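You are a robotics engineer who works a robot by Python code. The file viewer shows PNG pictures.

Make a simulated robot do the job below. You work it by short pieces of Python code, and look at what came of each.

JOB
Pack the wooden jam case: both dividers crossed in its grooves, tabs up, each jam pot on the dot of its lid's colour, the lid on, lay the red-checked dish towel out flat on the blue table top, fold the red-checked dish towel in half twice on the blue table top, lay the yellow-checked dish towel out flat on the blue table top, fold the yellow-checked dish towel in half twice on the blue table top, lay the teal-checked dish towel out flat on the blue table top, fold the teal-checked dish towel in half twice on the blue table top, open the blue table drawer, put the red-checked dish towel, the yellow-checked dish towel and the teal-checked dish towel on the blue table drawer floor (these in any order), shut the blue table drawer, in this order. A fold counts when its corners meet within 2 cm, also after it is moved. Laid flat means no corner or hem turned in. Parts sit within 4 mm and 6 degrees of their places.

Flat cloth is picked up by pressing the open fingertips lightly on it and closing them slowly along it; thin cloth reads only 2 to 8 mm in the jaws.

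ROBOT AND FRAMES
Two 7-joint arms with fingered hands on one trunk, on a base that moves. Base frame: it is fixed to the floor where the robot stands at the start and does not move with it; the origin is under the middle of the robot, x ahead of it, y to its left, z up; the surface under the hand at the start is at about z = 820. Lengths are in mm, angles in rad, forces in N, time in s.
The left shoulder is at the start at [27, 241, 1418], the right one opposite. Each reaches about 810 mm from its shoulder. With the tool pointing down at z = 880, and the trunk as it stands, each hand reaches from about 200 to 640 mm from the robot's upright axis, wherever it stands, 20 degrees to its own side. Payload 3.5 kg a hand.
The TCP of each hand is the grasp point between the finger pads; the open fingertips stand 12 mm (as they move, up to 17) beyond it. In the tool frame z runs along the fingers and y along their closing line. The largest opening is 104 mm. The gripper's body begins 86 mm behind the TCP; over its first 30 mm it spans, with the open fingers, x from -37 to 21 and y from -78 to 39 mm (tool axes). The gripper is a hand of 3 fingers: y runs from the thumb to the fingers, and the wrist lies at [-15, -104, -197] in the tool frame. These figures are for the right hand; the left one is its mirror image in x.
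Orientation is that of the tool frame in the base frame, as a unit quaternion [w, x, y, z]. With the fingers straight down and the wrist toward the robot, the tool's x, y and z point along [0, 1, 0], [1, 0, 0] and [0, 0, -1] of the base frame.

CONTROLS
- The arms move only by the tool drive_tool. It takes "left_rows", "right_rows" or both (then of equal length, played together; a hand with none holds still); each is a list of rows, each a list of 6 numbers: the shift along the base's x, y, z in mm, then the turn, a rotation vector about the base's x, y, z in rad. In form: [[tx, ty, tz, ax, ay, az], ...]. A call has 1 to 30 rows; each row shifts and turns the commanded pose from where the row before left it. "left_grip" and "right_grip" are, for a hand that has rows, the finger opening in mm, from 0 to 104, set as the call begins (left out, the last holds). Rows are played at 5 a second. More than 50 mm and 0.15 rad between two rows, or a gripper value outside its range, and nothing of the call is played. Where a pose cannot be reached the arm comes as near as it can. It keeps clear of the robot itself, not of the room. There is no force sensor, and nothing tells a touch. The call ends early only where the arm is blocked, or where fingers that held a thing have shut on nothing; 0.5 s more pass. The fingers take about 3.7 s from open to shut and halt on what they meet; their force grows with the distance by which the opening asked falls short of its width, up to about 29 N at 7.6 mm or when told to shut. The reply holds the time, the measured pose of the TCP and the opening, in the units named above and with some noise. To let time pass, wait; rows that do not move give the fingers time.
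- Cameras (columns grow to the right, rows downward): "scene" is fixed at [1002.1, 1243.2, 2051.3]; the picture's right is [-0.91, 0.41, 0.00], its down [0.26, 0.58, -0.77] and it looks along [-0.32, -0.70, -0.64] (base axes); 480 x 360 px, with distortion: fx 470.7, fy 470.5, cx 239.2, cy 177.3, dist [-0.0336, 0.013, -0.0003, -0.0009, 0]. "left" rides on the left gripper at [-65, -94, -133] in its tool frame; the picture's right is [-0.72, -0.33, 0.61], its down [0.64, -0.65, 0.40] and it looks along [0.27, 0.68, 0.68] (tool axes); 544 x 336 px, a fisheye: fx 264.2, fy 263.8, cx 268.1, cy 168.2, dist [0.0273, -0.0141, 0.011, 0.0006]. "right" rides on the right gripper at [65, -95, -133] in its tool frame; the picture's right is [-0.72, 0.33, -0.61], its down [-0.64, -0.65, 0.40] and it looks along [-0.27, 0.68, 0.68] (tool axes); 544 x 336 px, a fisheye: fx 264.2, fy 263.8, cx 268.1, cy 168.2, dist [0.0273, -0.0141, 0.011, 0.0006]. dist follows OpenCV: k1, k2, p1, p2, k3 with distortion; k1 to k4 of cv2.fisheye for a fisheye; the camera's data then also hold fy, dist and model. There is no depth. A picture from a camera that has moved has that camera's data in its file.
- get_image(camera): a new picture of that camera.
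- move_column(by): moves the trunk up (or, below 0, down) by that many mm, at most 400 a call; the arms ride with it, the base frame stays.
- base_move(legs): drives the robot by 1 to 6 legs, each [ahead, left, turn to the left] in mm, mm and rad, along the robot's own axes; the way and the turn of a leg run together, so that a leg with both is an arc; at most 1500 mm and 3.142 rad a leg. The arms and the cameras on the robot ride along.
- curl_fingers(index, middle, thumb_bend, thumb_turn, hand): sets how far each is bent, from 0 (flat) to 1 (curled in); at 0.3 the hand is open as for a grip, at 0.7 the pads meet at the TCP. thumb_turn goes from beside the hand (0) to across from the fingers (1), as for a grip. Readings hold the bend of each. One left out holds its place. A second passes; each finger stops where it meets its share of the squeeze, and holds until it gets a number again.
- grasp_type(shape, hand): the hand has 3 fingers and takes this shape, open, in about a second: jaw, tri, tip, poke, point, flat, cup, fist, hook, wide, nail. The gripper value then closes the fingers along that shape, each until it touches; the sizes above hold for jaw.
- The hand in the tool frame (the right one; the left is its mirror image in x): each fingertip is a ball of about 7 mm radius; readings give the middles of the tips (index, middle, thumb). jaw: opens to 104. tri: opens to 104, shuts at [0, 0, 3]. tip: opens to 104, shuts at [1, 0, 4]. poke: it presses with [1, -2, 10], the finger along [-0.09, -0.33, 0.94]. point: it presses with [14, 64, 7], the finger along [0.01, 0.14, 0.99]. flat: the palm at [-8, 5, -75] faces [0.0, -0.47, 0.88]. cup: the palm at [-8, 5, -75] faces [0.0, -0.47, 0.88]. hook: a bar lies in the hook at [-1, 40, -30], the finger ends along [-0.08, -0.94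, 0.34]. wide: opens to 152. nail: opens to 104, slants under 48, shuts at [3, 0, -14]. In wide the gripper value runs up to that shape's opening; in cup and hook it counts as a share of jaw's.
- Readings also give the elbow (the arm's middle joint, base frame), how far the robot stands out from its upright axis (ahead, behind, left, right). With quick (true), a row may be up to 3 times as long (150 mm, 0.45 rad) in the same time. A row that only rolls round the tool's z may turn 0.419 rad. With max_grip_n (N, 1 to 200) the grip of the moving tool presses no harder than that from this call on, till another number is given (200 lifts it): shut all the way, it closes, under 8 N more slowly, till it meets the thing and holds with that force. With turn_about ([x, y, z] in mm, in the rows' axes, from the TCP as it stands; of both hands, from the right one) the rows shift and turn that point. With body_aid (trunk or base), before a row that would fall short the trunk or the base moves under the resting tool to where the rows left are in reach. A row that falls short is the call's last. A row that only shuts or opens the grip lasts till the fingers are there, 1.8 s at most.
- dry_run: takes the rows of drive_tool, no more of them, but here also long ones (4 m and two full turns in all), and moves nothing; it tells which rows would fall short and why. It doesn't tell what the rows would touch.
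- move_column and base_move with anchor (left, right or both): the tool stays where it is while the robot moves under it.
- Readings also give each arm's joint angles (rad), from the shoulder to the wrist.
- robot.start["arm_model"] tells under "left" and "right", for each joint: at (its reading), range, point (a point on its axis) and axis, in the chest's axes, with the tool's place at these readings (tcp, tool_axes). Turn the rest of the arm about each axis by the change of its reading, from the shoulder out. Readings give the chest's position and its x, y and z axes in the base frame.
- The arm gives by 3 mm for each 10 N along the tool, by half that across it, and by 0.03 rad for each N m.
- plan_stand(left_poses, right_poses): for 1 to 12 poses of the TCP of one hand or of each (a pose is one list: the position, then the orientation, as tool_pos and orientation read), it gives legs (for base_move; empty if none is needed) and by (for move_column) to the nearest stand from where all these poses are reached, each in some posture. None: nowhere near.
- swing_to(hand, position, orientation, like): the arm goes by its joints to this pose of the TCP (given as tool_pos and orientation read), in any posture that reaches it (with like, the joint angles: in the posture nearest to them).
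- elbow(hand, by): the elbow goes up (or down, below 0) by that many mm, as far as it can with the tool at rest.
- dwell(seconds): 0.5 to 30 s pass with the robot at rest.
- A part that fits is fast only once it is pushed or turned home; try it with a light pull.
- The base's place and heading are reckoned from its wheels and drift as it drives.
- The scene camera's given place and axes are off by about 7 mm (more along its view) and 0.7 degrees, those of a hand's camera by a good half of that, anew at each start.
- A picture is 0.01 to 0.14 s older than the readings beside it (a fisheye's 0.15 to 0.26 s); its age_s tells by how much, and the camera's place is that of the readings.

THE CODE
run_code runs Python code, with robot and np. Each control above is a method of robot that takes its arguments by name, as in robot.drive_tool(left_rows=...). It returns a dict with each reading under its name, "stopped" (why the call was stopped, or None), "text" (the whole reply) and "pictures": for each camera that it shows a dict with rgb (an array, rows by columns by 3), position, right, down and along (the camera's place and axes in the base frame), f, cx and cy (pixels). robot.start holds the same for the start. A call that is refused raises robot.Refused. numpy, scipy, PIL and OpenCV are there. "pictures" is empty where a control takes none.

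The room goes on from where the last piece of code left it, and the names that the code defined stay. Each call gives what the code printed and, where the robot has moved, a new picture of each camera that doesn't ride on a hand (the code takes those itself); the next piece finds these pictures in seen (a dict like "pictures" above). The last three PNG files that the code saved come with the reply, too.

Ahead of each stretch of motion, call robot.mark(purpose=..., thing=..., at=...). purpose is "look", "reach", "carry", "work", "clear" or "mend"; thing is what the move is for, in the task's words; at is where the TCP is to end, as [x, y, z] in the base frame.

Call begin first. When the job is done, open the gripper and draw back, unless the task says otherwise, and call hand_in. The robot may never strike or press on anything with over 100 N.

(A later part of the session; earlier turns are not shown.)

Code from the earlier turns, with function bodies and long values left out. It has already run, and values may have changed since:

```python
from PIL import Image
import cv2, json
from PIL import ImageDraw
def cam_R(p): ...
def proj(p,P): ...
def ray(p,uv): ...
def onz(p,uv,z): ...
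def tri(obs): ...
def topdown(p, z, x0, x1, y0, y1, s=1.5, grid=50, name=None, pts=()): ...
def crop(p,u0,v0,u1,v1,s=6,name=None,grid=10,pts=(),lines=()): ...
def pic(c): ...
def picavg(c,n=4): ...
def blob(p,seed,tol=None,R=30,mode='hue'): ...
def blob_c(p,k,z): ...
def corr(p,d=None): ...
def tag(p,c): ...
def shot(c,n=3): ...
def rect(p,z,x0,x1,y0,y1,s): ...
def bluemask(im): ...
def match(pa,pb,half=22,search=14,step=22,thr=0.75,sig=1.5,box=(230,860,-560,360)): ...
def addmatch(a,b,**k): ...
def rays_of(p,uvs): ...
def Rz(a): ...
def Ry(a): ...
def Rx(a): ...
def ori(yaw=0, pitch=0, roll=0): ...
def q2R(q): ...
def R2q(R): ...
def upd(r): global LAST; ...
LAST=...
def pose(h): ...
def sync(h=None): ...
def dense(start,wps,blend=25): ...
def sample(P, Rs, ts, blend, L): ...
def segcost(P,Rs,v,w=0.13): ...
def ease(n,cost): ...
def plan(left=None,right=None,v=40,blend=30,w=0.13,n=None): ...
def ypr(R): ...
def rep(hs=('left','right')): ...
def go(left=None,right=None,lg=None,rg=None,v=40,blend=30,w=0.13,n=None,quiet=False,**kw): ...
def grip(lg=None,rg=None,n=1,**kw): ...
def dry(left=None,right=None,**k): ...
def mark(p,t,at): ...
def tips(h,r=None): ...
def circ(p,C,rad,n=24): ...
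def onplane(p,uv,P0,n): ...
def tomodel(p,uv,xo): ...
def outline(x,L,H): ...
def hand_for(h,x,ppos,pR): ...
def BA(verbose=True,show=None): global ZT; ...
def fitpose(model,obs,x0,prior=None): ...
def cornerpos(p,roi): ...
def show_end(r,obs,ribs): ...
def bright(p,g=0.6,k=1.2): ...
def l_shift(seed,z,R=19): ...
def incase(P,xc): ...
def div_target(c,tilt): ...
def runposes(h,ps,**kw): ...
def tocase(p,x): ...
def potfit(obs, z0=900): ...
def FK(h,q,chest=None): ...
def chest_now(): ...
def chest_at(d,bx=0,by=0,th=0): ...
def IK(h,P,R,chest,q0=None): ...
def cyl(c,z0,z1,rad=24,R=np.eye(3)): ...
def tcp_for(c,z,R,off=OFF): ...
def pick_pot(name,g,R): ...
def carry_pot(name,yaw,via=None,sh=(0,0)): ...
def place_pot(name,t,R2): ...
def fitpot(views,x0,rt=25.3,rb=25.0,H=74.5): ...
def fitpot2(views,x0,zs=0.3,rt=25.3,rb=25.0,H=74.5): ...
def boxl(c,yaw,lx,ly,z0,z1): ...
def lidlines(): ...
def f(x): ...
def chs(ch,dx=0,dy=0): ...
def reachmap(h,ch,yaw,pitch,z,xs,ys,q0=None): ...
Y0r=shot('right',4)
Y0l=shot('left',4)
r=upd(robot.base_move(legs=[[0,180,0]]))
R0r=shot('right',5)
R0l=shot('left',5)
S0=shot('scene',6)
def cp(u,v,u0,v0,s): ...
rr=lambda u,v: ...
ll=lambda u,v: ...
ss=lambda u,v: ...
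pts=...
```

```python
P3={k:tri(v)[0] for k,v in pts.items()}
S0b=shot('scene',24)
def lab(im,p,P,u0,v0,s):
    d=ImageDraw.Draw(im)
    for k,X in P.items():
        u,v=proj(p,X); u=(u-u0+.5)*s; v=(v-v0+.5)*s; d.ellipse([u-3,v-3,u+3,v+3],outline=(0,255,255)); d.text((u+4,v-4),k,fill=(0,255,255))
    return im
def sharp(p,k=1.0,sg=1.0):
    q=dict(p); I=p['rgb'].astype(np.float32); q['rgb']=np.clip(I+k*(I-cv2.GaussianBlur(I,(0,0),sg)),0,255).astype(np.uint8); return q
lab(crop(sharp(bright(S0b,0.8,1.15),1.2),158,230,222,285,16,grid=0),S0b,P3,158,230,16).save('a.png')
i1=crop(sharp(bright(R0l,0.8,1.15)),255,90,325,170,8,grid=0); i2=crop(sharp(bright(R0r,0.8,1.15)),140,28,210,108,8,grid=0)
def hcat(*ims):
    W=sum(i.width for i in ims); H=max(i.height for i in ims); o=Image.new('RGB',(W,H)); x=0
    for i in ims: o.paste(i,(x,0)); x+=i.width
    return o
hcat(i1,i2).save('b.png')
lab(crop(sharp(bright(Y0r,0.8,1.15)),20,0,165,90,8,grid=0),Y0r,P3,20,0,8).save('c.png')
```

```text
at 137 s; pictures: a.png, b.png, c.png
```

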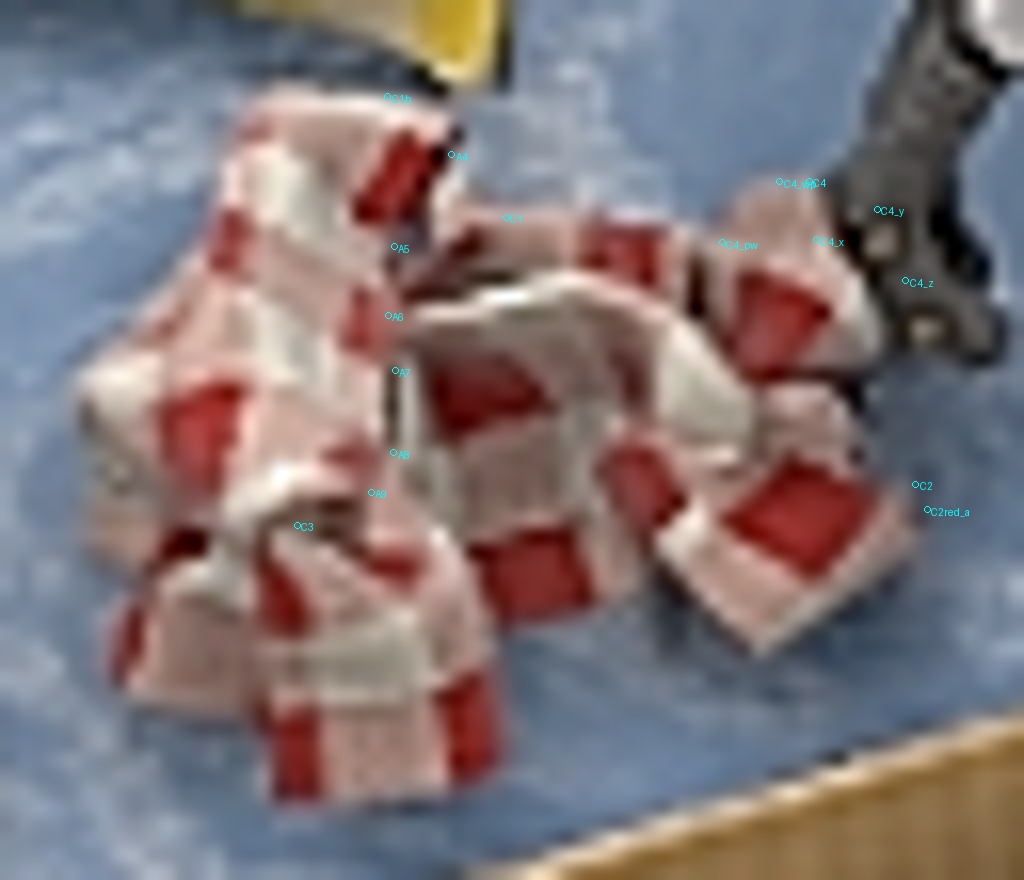

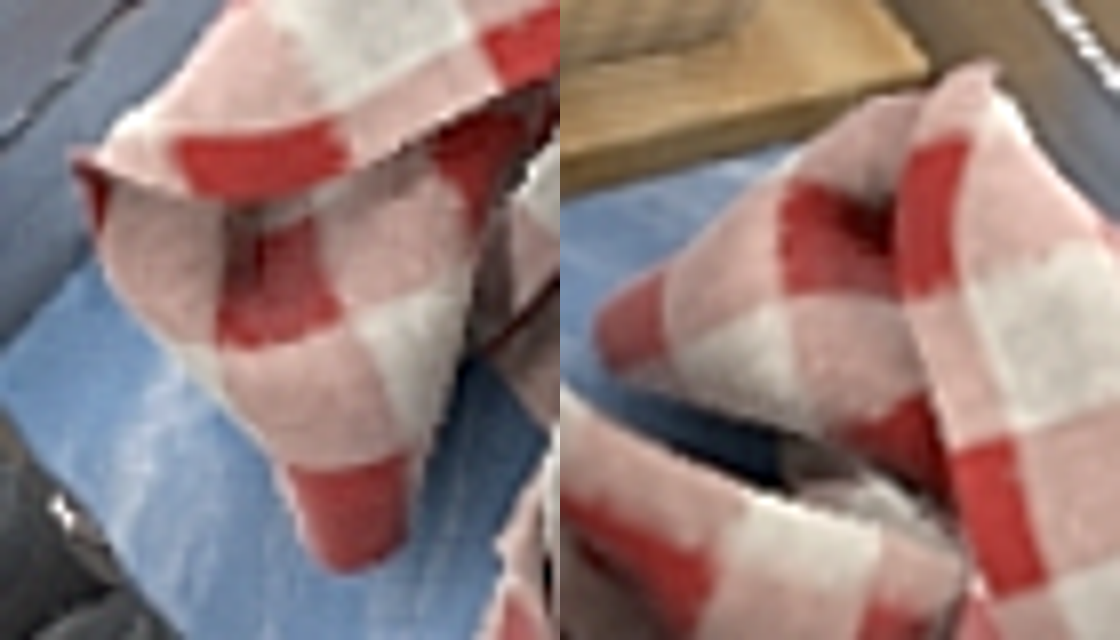

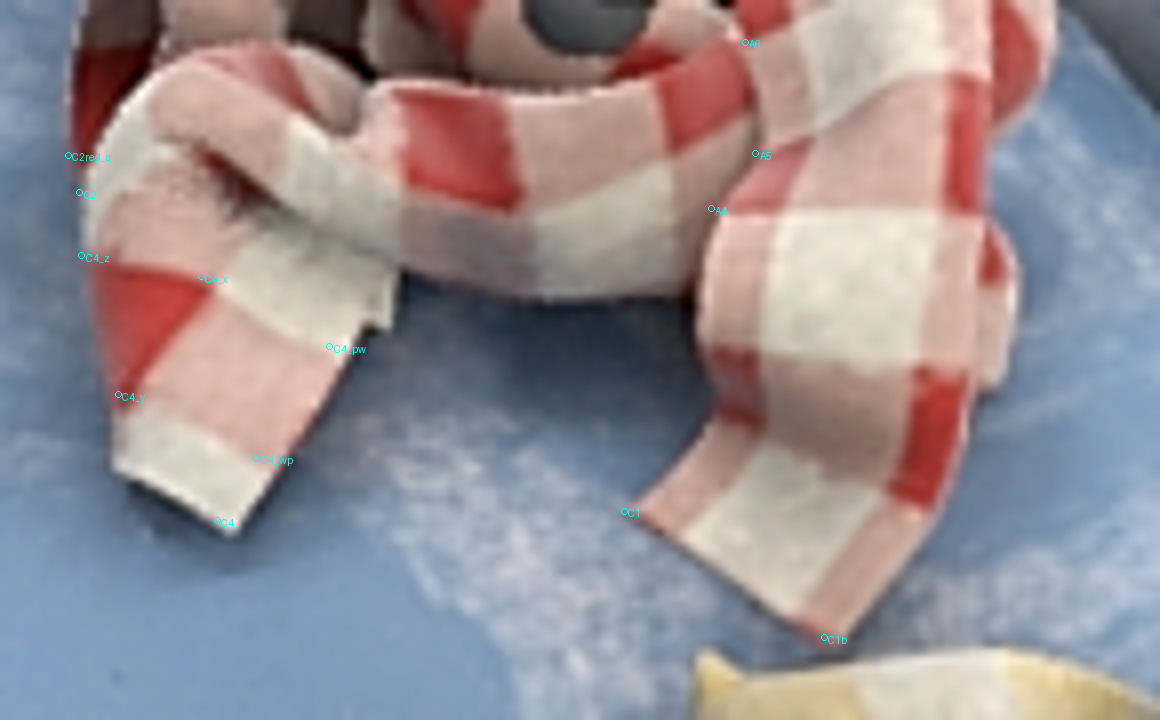

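```python
print(tri([(R0r,rr(232,905)),(R0l,ll(1020,665))]))
G=np.array([638.,215.,831.]); Rg=ori(-40)
wl=[(G+[0,0,52],Rg)]; wr=[(np.array([540,50,965.]),ori(40))]
dry(left=wl+[(G,Rg)],right=wr+wr)
mark('reach','red-checked dish towel',G)
go(left=wl,right=wr,v=35,lg=48)
l=shot('left',4); a=shot('right',4)
T=tips('left'); T2=T-[0,0,52]
crop(sharp(bright(l,0.8,1.15)),230,130,400,300,6,'a.png',grid=0,pts=list(T2)+[P3['C4']]); crop(a,0,0,544,336,2,'b.png',grid=0,pts=list(T2))
```

```text
(array([630.3, 219.9, 820. ]), [[-0.1, 0.1], [-0.2, -0.1]])
7 every row is in reach
left fingertips at the last pose, as now bent (base frame): [[662.0, 186.0, 827.0], [673.0, 199.0, 827.0], [609.0, 239.0, 828.0]]
right fingertips at the last pose, as now bent (base frame): [[565.0, 78.0, 961.0], [576.0, 65.0, 961.0], [511.0, 25.0, 962.0]]
t 139.1 rows 6 stopped None
left [637.9 214.7 883.2] [-39.9  -0.3   0.1] w 46.4 err [-0.1 -0.3  0.2] [0.3 0.1 0.1] q [1.32, 0.23, -0.9, 1.32, 0.88, -1.3, 0.11] elb [368.0, 469.0, 997.0]
right [539.4  50.1 964.8] [40.1  0.  -0.1] w 60.9 err [-0.6  0.1 -0.2] [-0.  -0.1  0.1] q [1.83, 0.83, -1.48, 1.93, 1.38, -1.09, 0.46] elb [320.0, -263.0, 1129.0]
at 139 s; pictures: scene, a.png, b.png
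```

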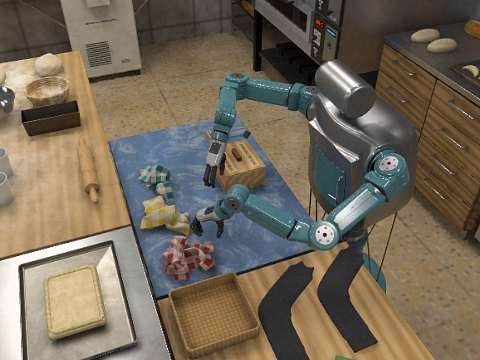

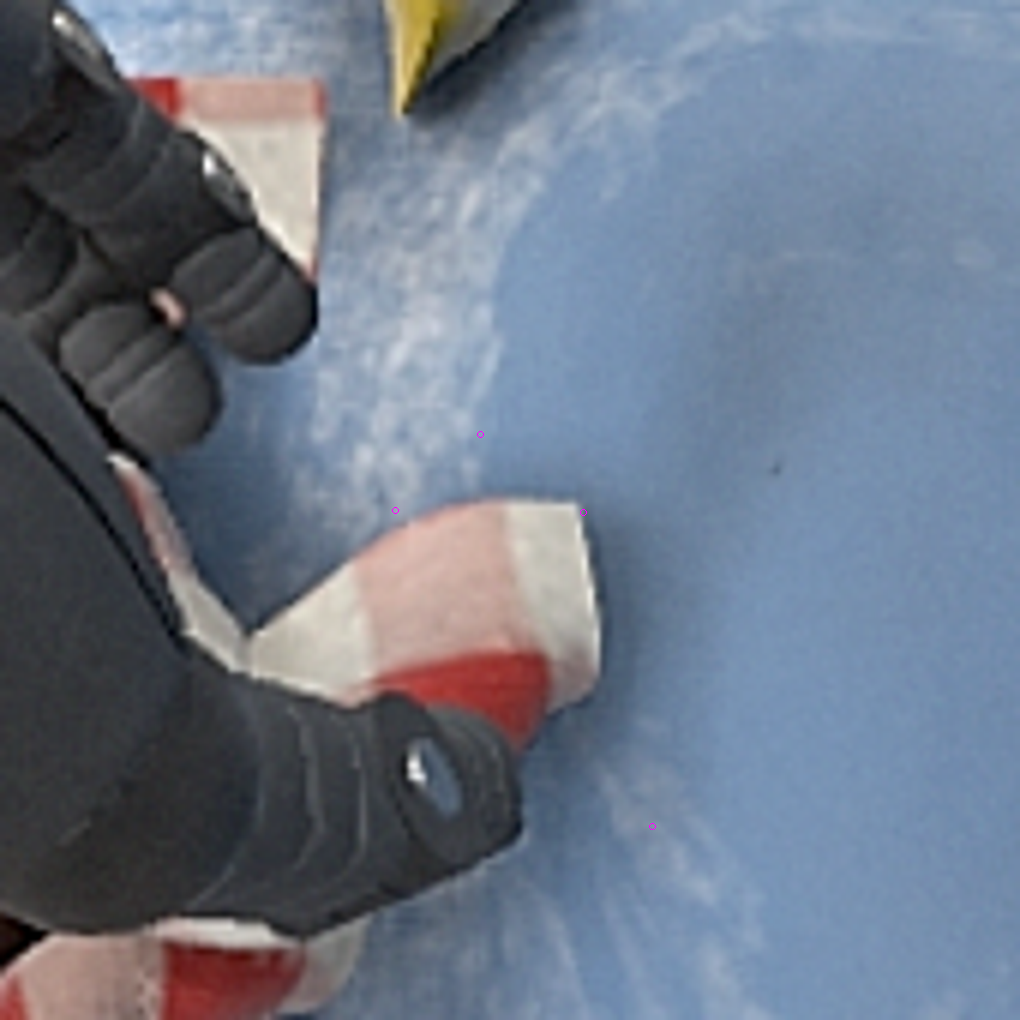

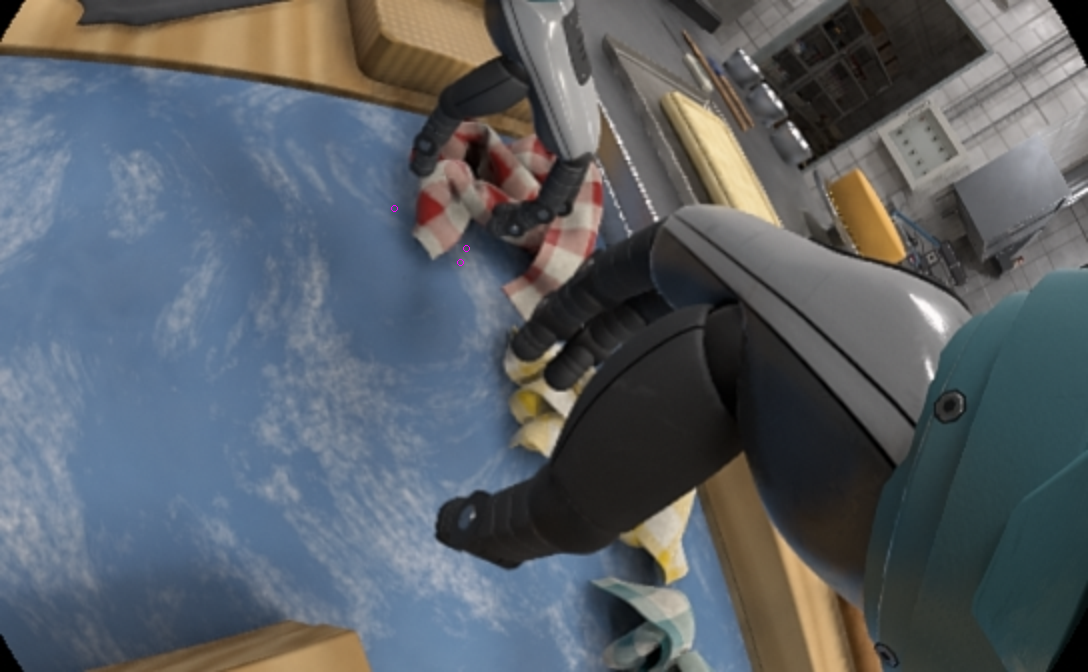

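```python
mark('reach','red-checked dish towel',G)
go(left=[(G,Rg)],v=18)
grip(lg=0,max_grip_n=200)
l=shot('left',4); a=shot('right',4); print(tips('left'))
crop(sharp(bright(l,0.8,1.15)),230,130,400,300,6,'a.png',grid=0); crop(sharp(bright(a,.8,1.15)),170,30,330,170,6,'b.png',grid=0)
```

```text
t 140.3 rows 5 stopped None
left [638.4 215.2 832.1] [-39.9  -0.2   0.1] w 46.6 err [0.4 0.2 1.1] [0.2 0.1 0.1] q [1.23, 0.23, -0.92, 1.28, 0.84, -1.2, 0.08] elb [357.0, 468.0, 974.0]
t 143.6 stopped None [('left', 0.0, [637.4, 215.5, 832.2])]
[[633.78593597 209.65635556 827.99638717]
 [644.60299629 223.81509027 828.4978225 ]
 [635.07532913 217.57675105 828.71388319]]
at 144 s; pictures: scene, a.png, b.png
```

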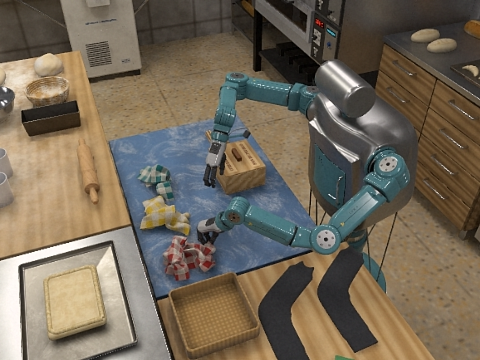

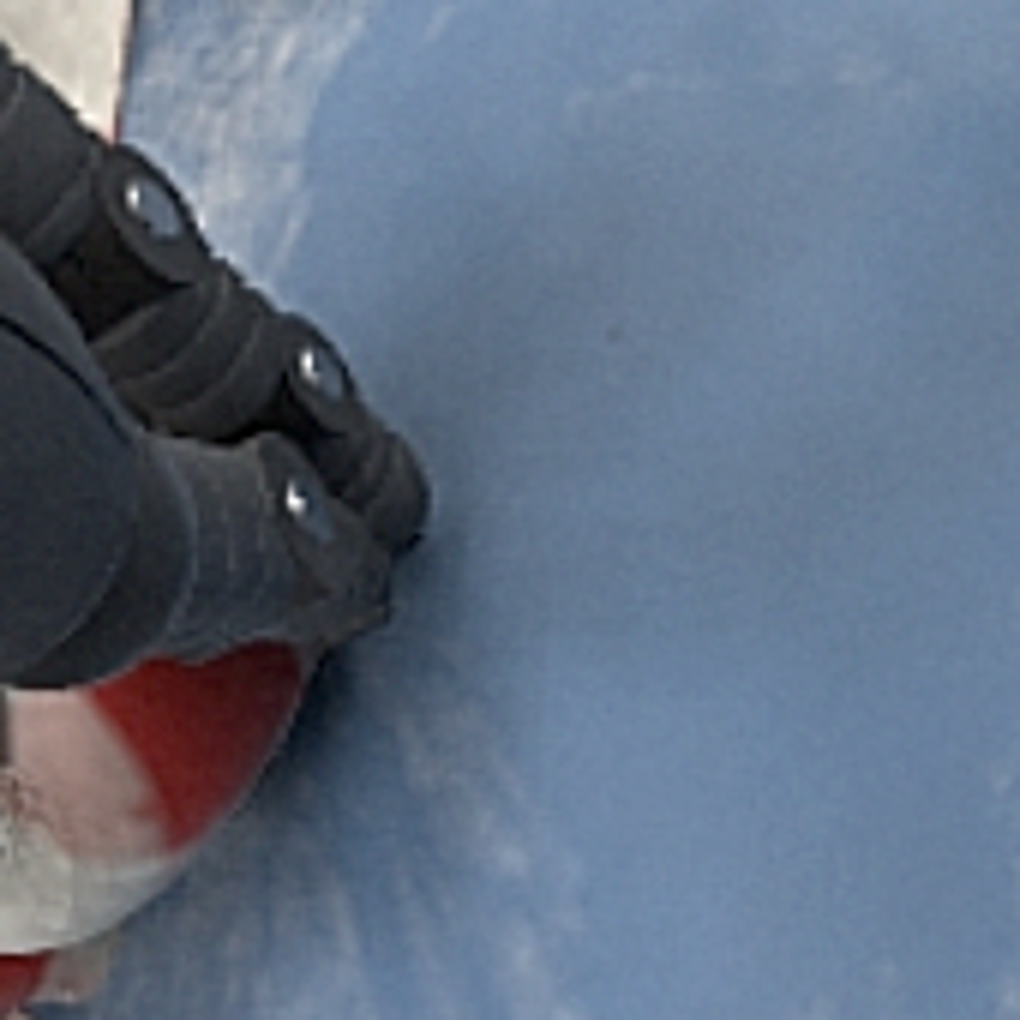

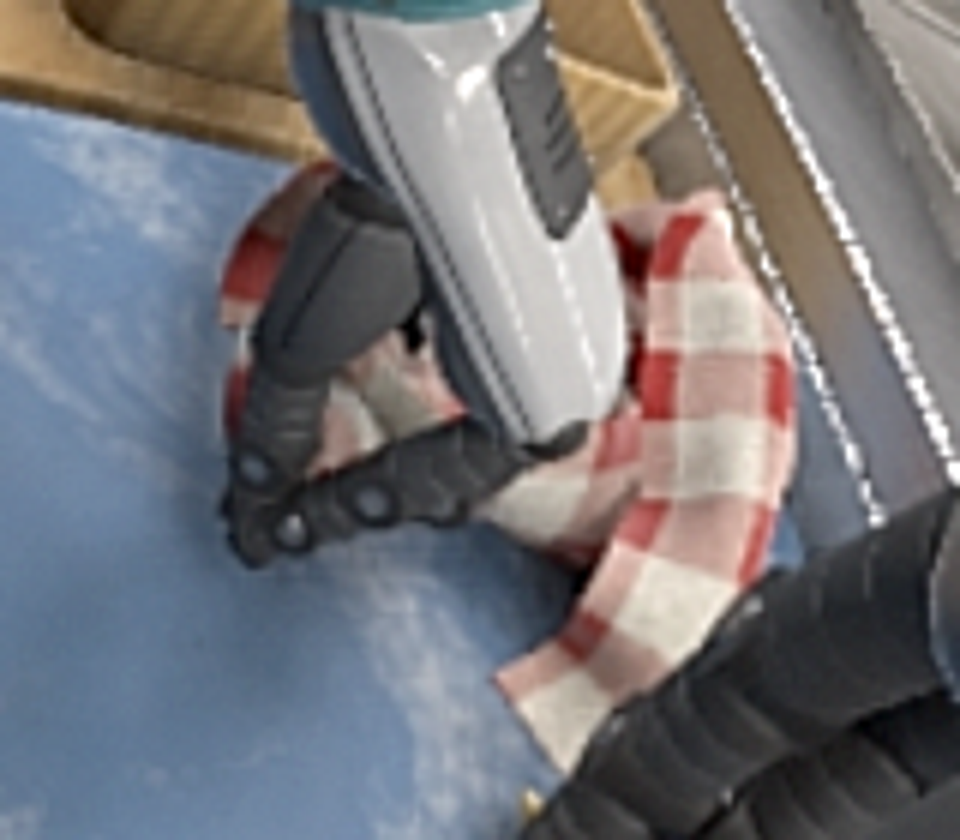

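```python
s=shot('scene',12)
crop(sharp(bright(l,0.7,1.2)),170,150,340,336,6,'a.png',grid=0); crop(sharp(bright(s,.7,1.15)),158,220,230,285,14,'b.png',grid=0,pts=list(tips('left')))
print(LAST['left_bend'],LAST['left_fingertips'])
```

```text
[0.71, 0.72, 0.7, 1.0] [[-6.8, 1.0, 4.2], [11.0, 0.2, 3.7], [0.1, -3.1, 3.5]]
at 144 s; pictures: a.png, b.png
```

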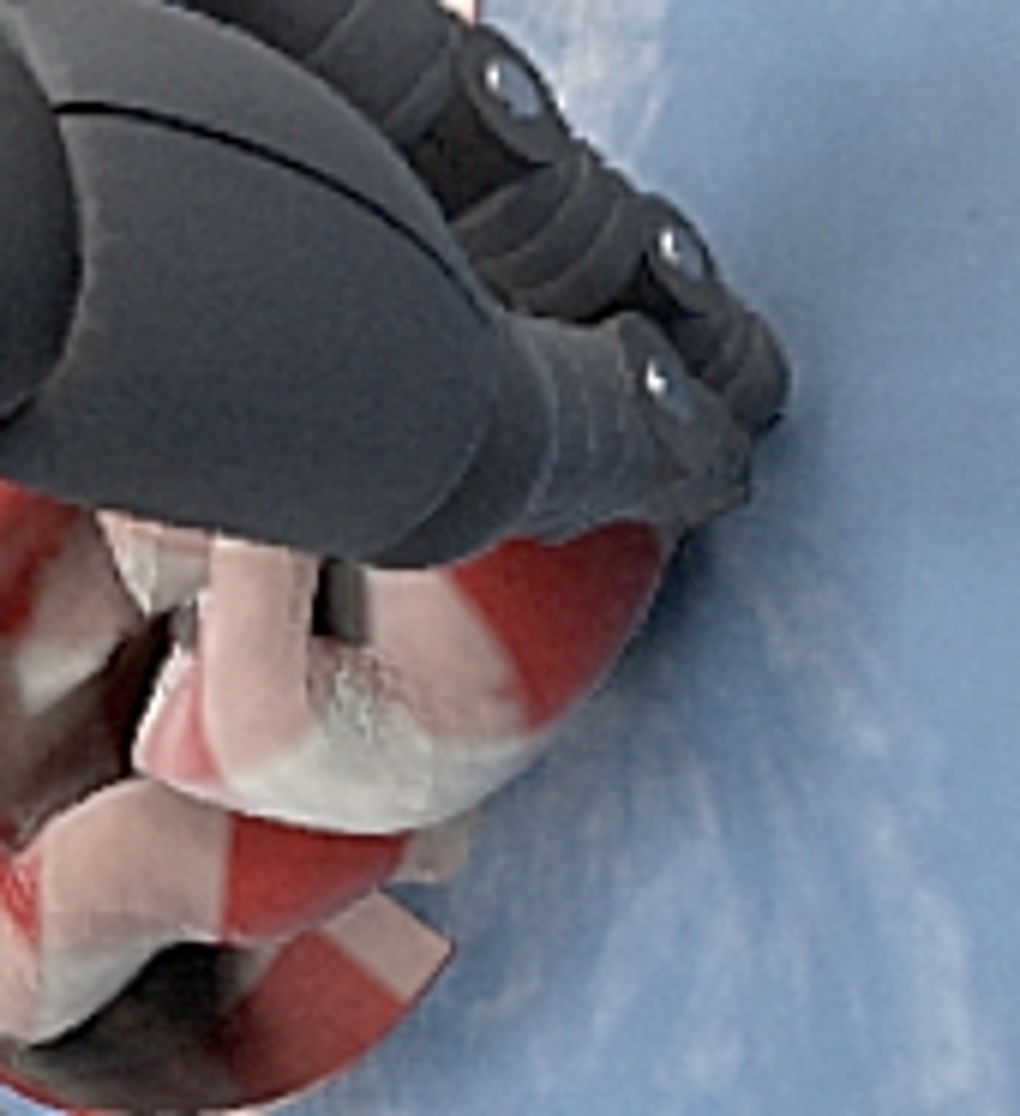

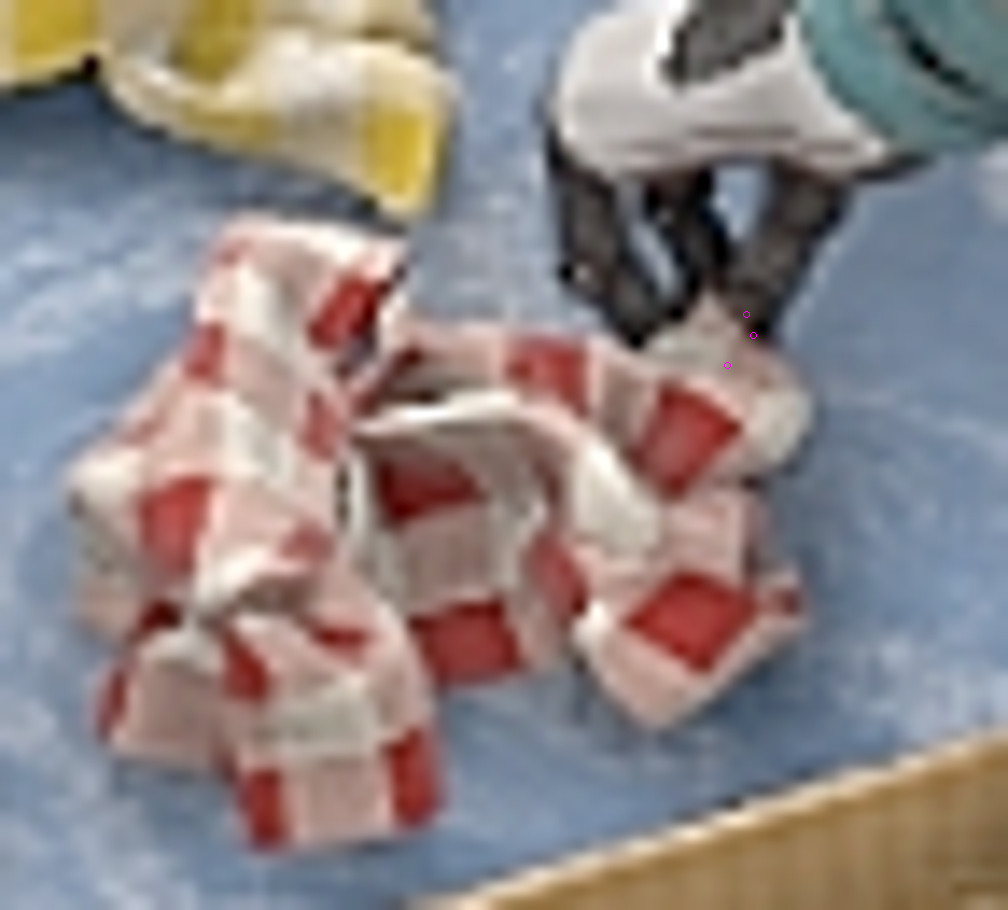

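```python
mark('carry','red-checked dish towel',[540,260,1180])
go(left=[(G+[-10,0,60],Rg)],v=15)
l=shot('left',3); a=shot('right',3); print(LAST['left_bend'],LAST['left_fingertips'])
crop(sharp(bright(l,0.7,1.2)),170,150,400,336,5,'a.png',grid=0); crop(sharp(bright(a,.8,1.15)),150,10,330,170,6,'b.png',grid=0)
```

```text
t 145.5 rows 6 stopped None
left [628.1 215.1 891.1] [-39.9  -0.1   0. ] w 0.0 err [0.1 0.1 0.1] [0.1 0.  0.1] q [1.32, 0.26, -0.9, 1.38, 0.89, -1.32, 0.15] elb [366.0, 476.0, 998.0]
[0.71, 0.72, 0.7, 1.0] [[-6.8, 1.0, 4.2], [11.0, 0.2, 3.7], [0.1, -3.1, 3.5]]
at 146 s; pictures: scene, a.png, b.png
```

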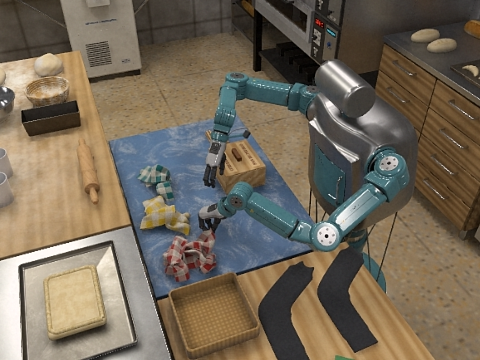

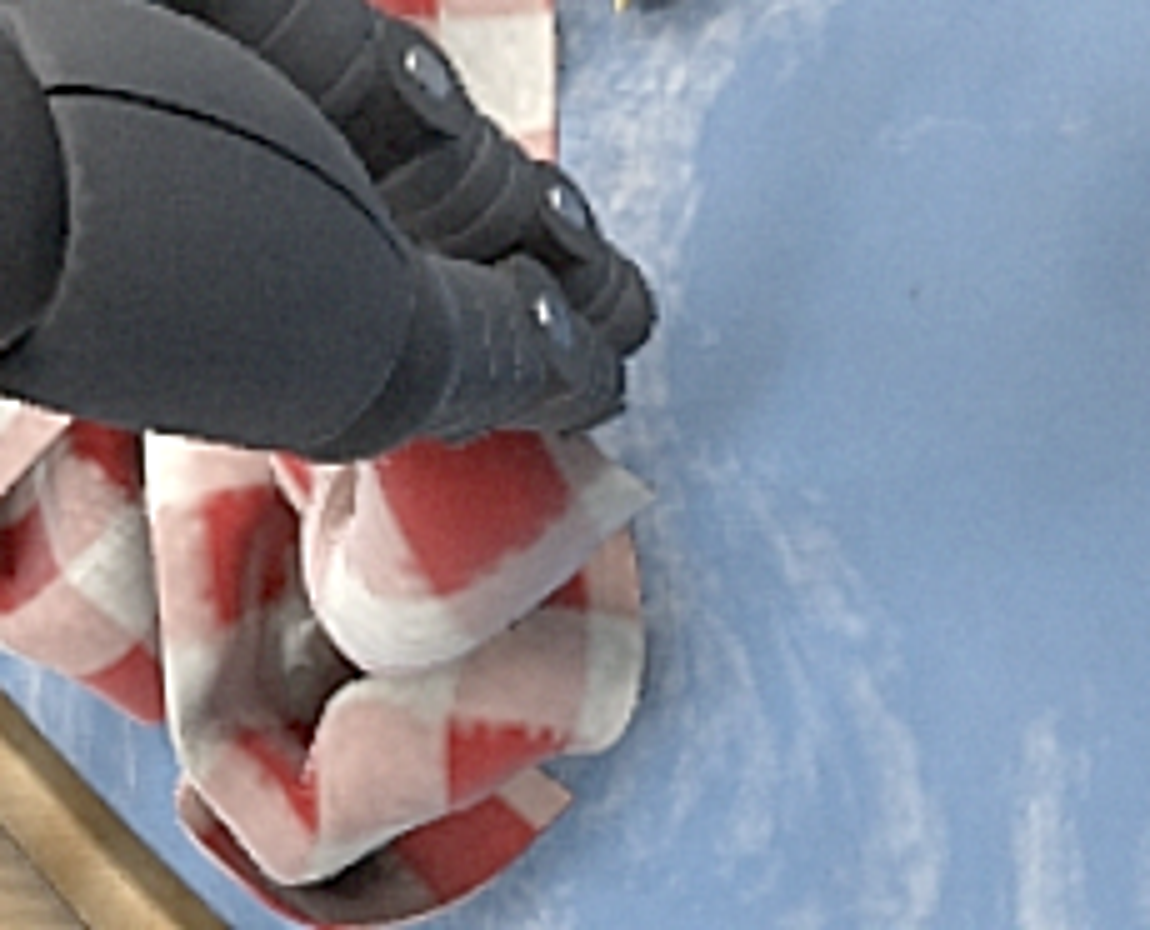

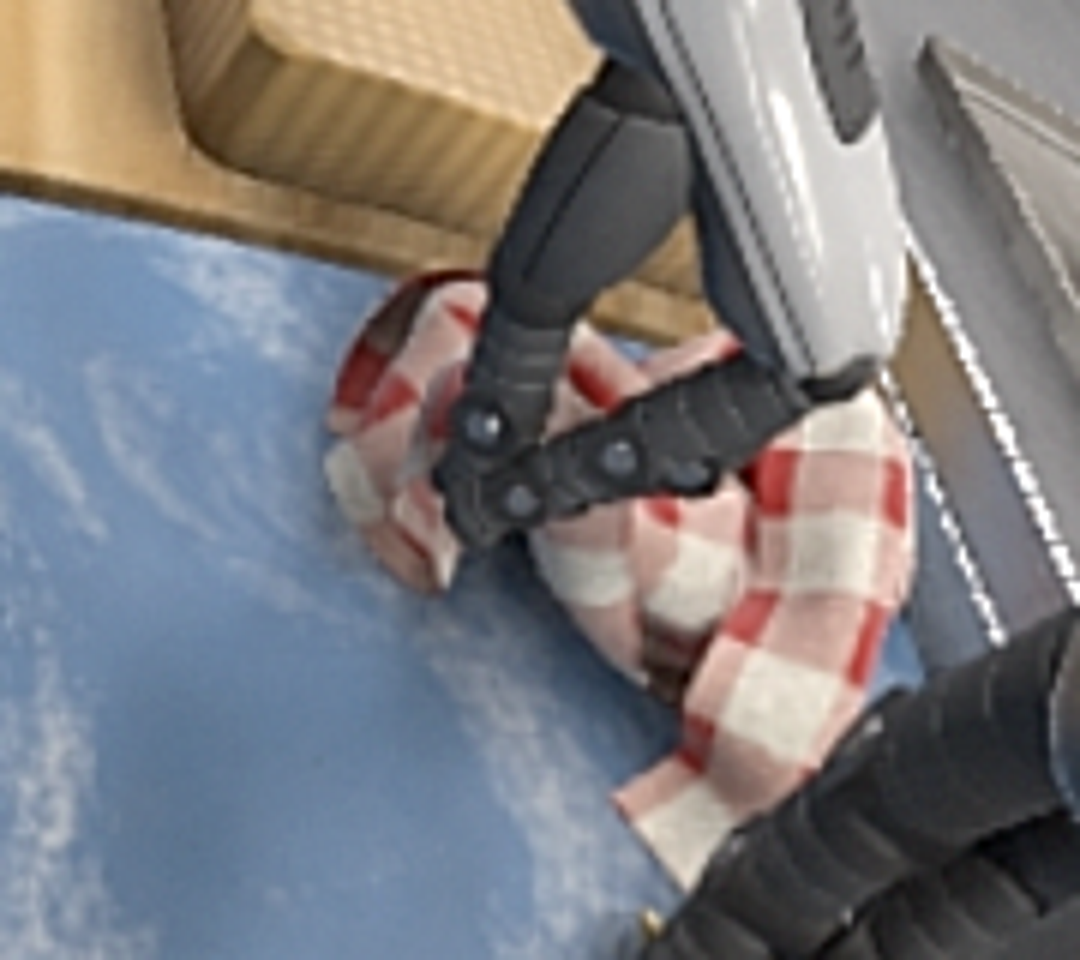

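```python
wl=[(np.array([610,230,1000.]),ori(-35,0,-15)),(np.array([530,270,1215.]),ori(-20,0,-60))]
wr=[(np.array([515,55,985.]),ori(32,0,25)),(np.array([490,70,1000.]),ori(25,0,60))]
r=dry(left=wl,right=wr,v=32,blend=60)
```

```text
13 every row is in reach
left fingertips at the last pose, as now bent (base frame): [[529.0, 263.0, 1219.0], [531.0, 272.0, 1204.0], [527.0, 269.0, 1213.0]]
right fingertips at the last pose, as now bent (base frame): [[521.0, 91.0, 1003.0], [524.0, 83.0, 988.0], [454.0, 56.0, 998.0]]
at 146 s; pictures: scene
```

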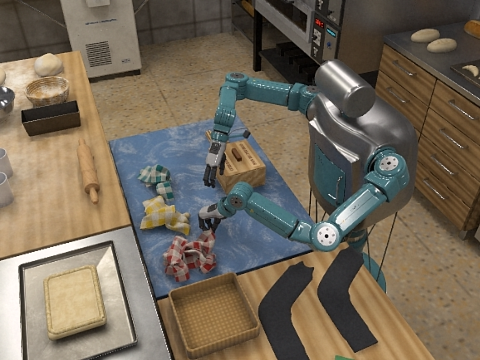

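```python
mark('carry','red-checked dish towel',wl[-1][0])
go(left=wl,right=wr,v=32,blend=60)
l=shot('left',3); a=shot('right',3); s=shot('scene',6)
crop(l,0,0,544,336,2,'a.png',grid=0); crop(a,0,0,544,336,2,'b.png',grid=0); crop(sharp(s),140,120,300,290,6,'c.png',grid=0)
```

```text
t 148.7 rows 13 stopped None
left [ 530.5  270.3 1215.3] [-19.8  -0.  -59.9] w 0.0 err [0.5 0.3 0.3] [0.1 0.  0.2] q [1.48, 0.4, -0.26, 1.6, 1.5, -1.6, 0.99] elb [368.0, 531.0, 1057.0]
right [ 489.9   70.  1000.1] [25.  -0.3 60. ] w 60.9 err [-0.1  0.   0.1] [-0.1  0.2  0. ] q [1.43, 1.08, -1.23, 1.9, 2.19, -0.7, 0.39] elb [255.0, -313.0, 1067.0]
at 151 s; pictures: scene, a.png, b.png, c.png
```

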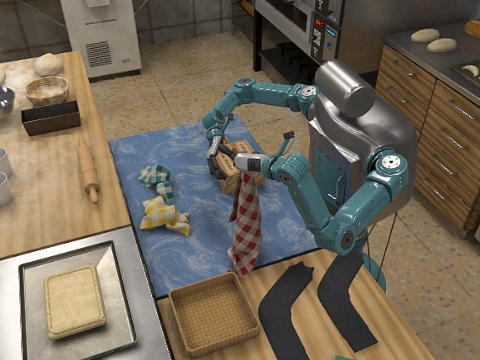

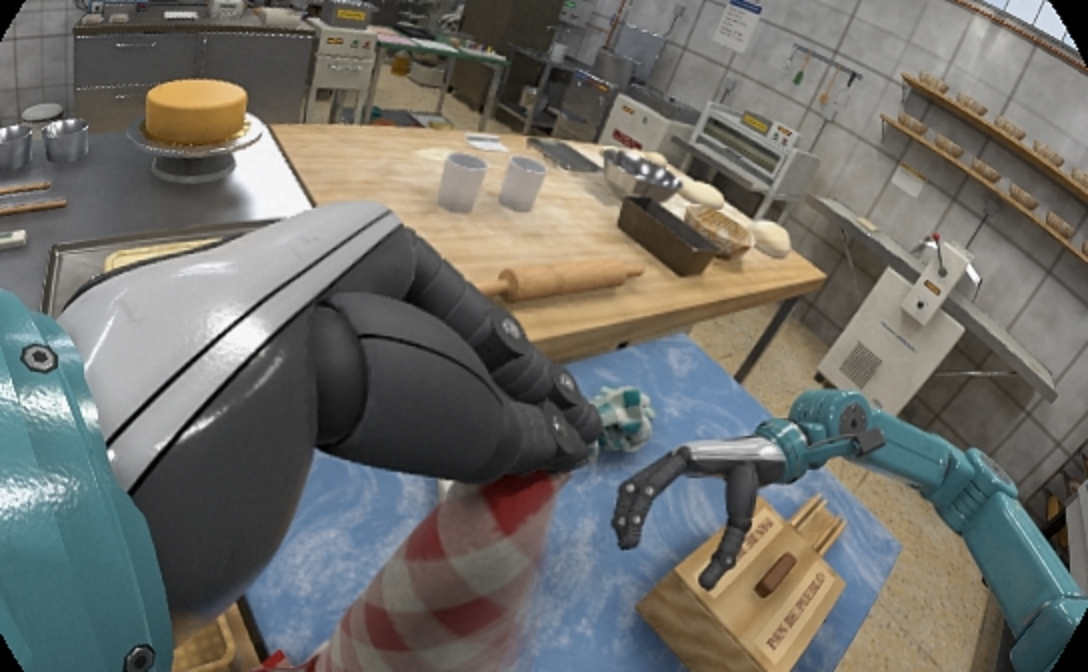

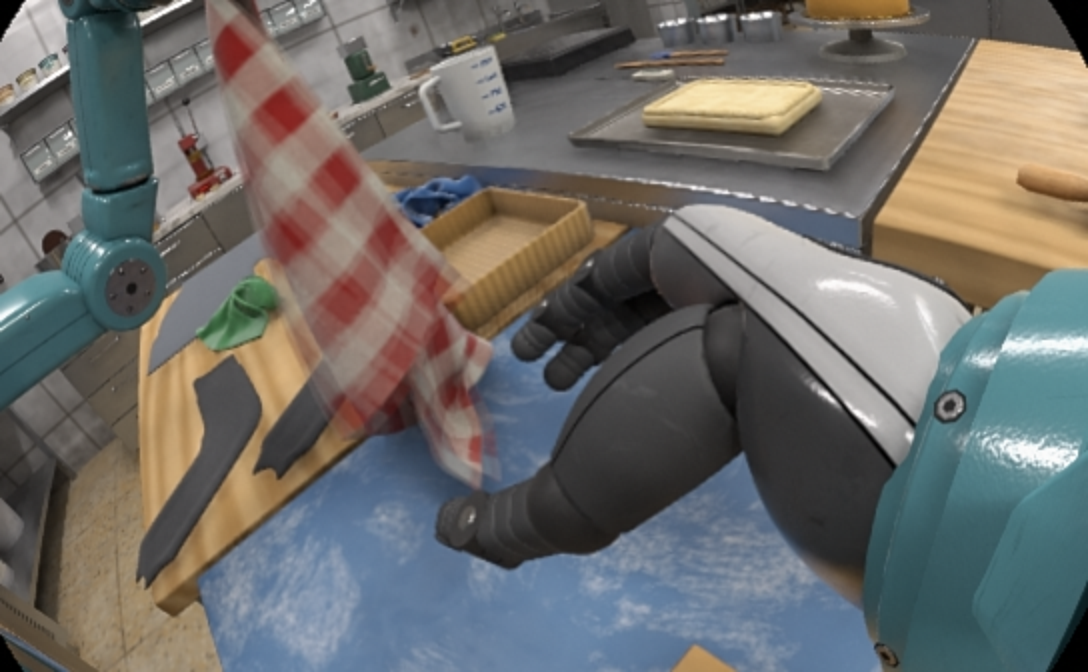

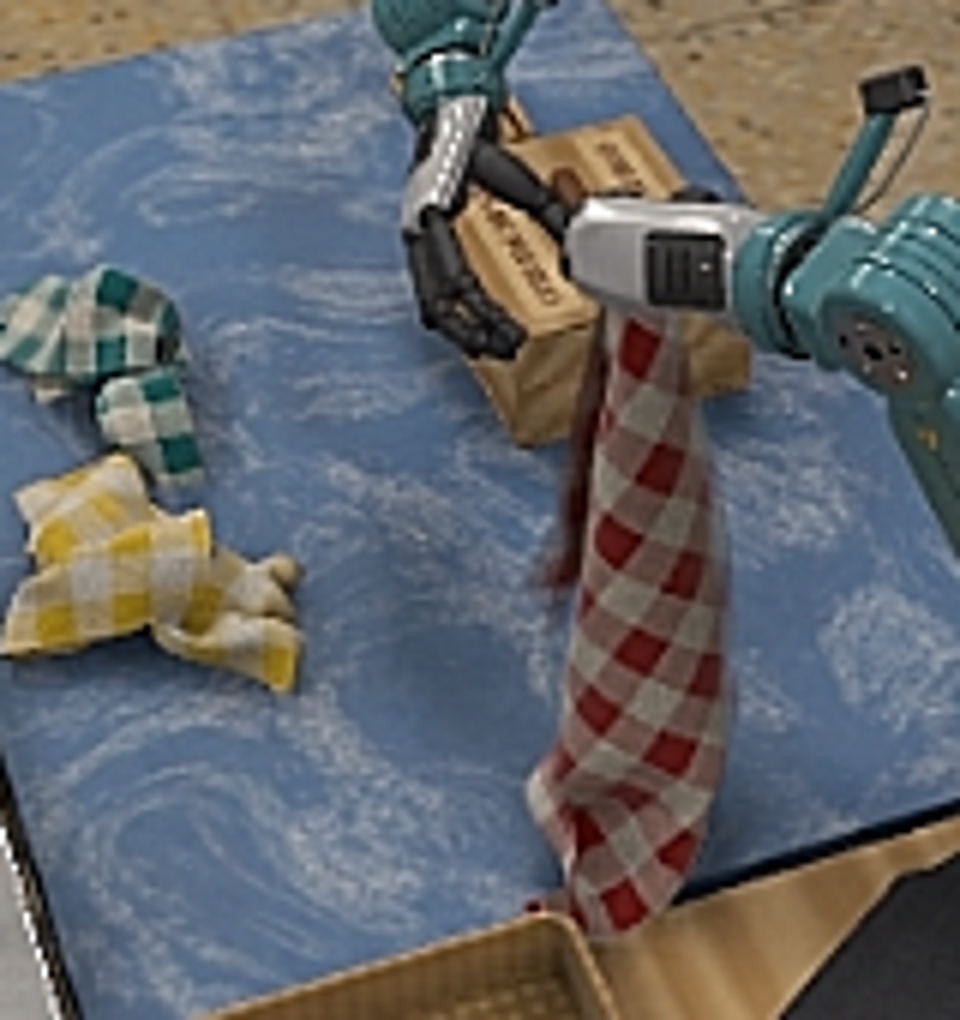

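```python
l=shot('left',2); a=shot('right',2); s=shot('scene',4)
crop(sharp(bright(l,.8,1.15)),100,200,340,336,4,'a.png',grid=0); crop(sharp(bright(a,.8,1.15)),80,0,290,270,4,'b.png',grid=0); crop(sharp(bright(s,.8,1.15)),200,150,290,290,8,'c.png',grid=0)
```

```text
at 152 s; pictures: a.png, b.png, c.png
```

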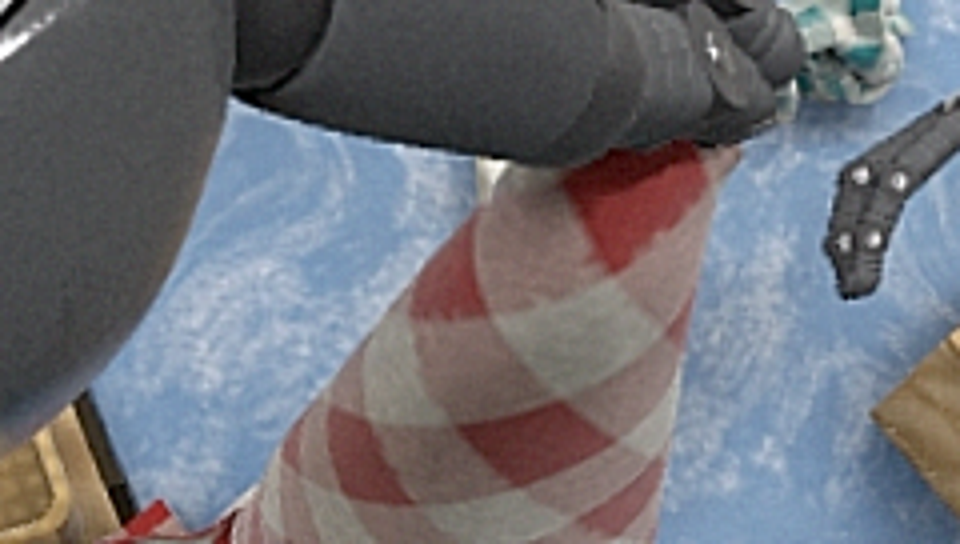

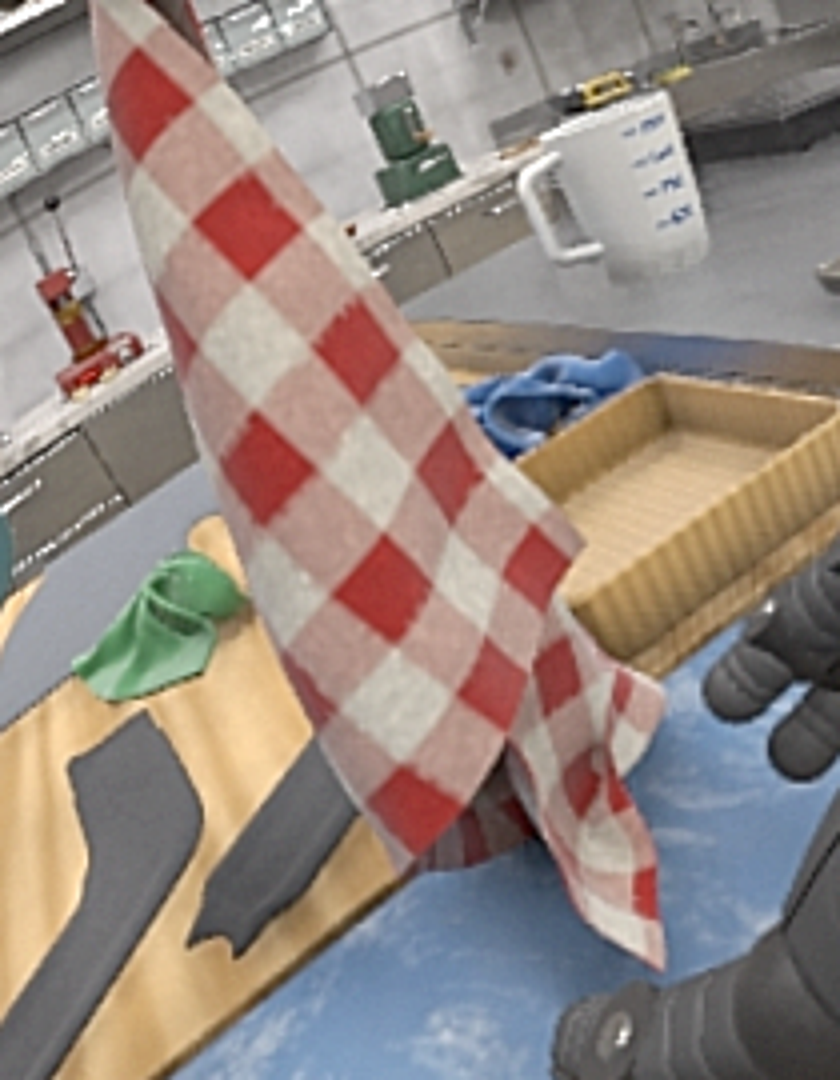

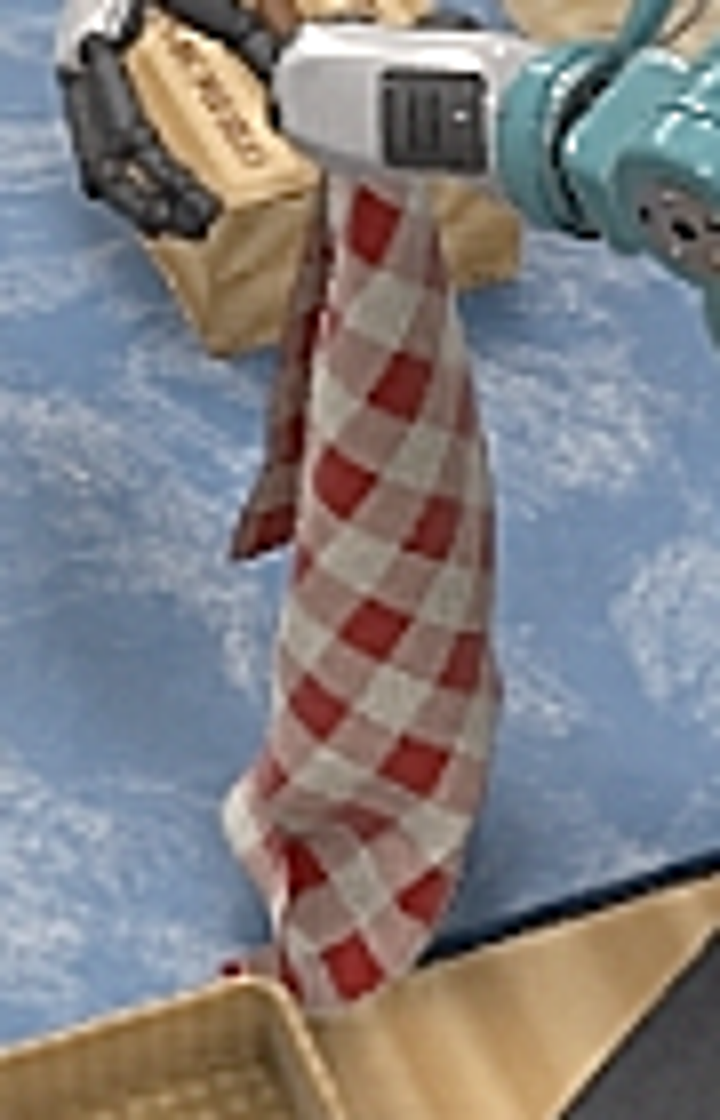

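```python
a=shot('right',3); s=shot('scene',8); l=shot('left',2)
rr=lambda u,v:cp(u,v,80,0,4); ss=lambda u,v:cp(u,v,200,150,8)
print(tri([(a,rr(583,545)),(s,ss(232,558))]))
crop(sharp(bright(a,.8,1.15)),170,90,260,200,9,'a.png',grid=10); crop(sharp(bright(s,.7,1.15)),218,190,250,232,24,'b.png',grid=5)
print(a['position'],pose('left')[0])
```

```text
(array([583.7, 257.1, 962.9]), [[0.8, -0.4], [0.4, 0.0]])
[ 438.1044587   -49.95239011 1123.54103966] [ 530.5  270.3 1215.3]
at 152 s; pictures: a.png, b.png
```

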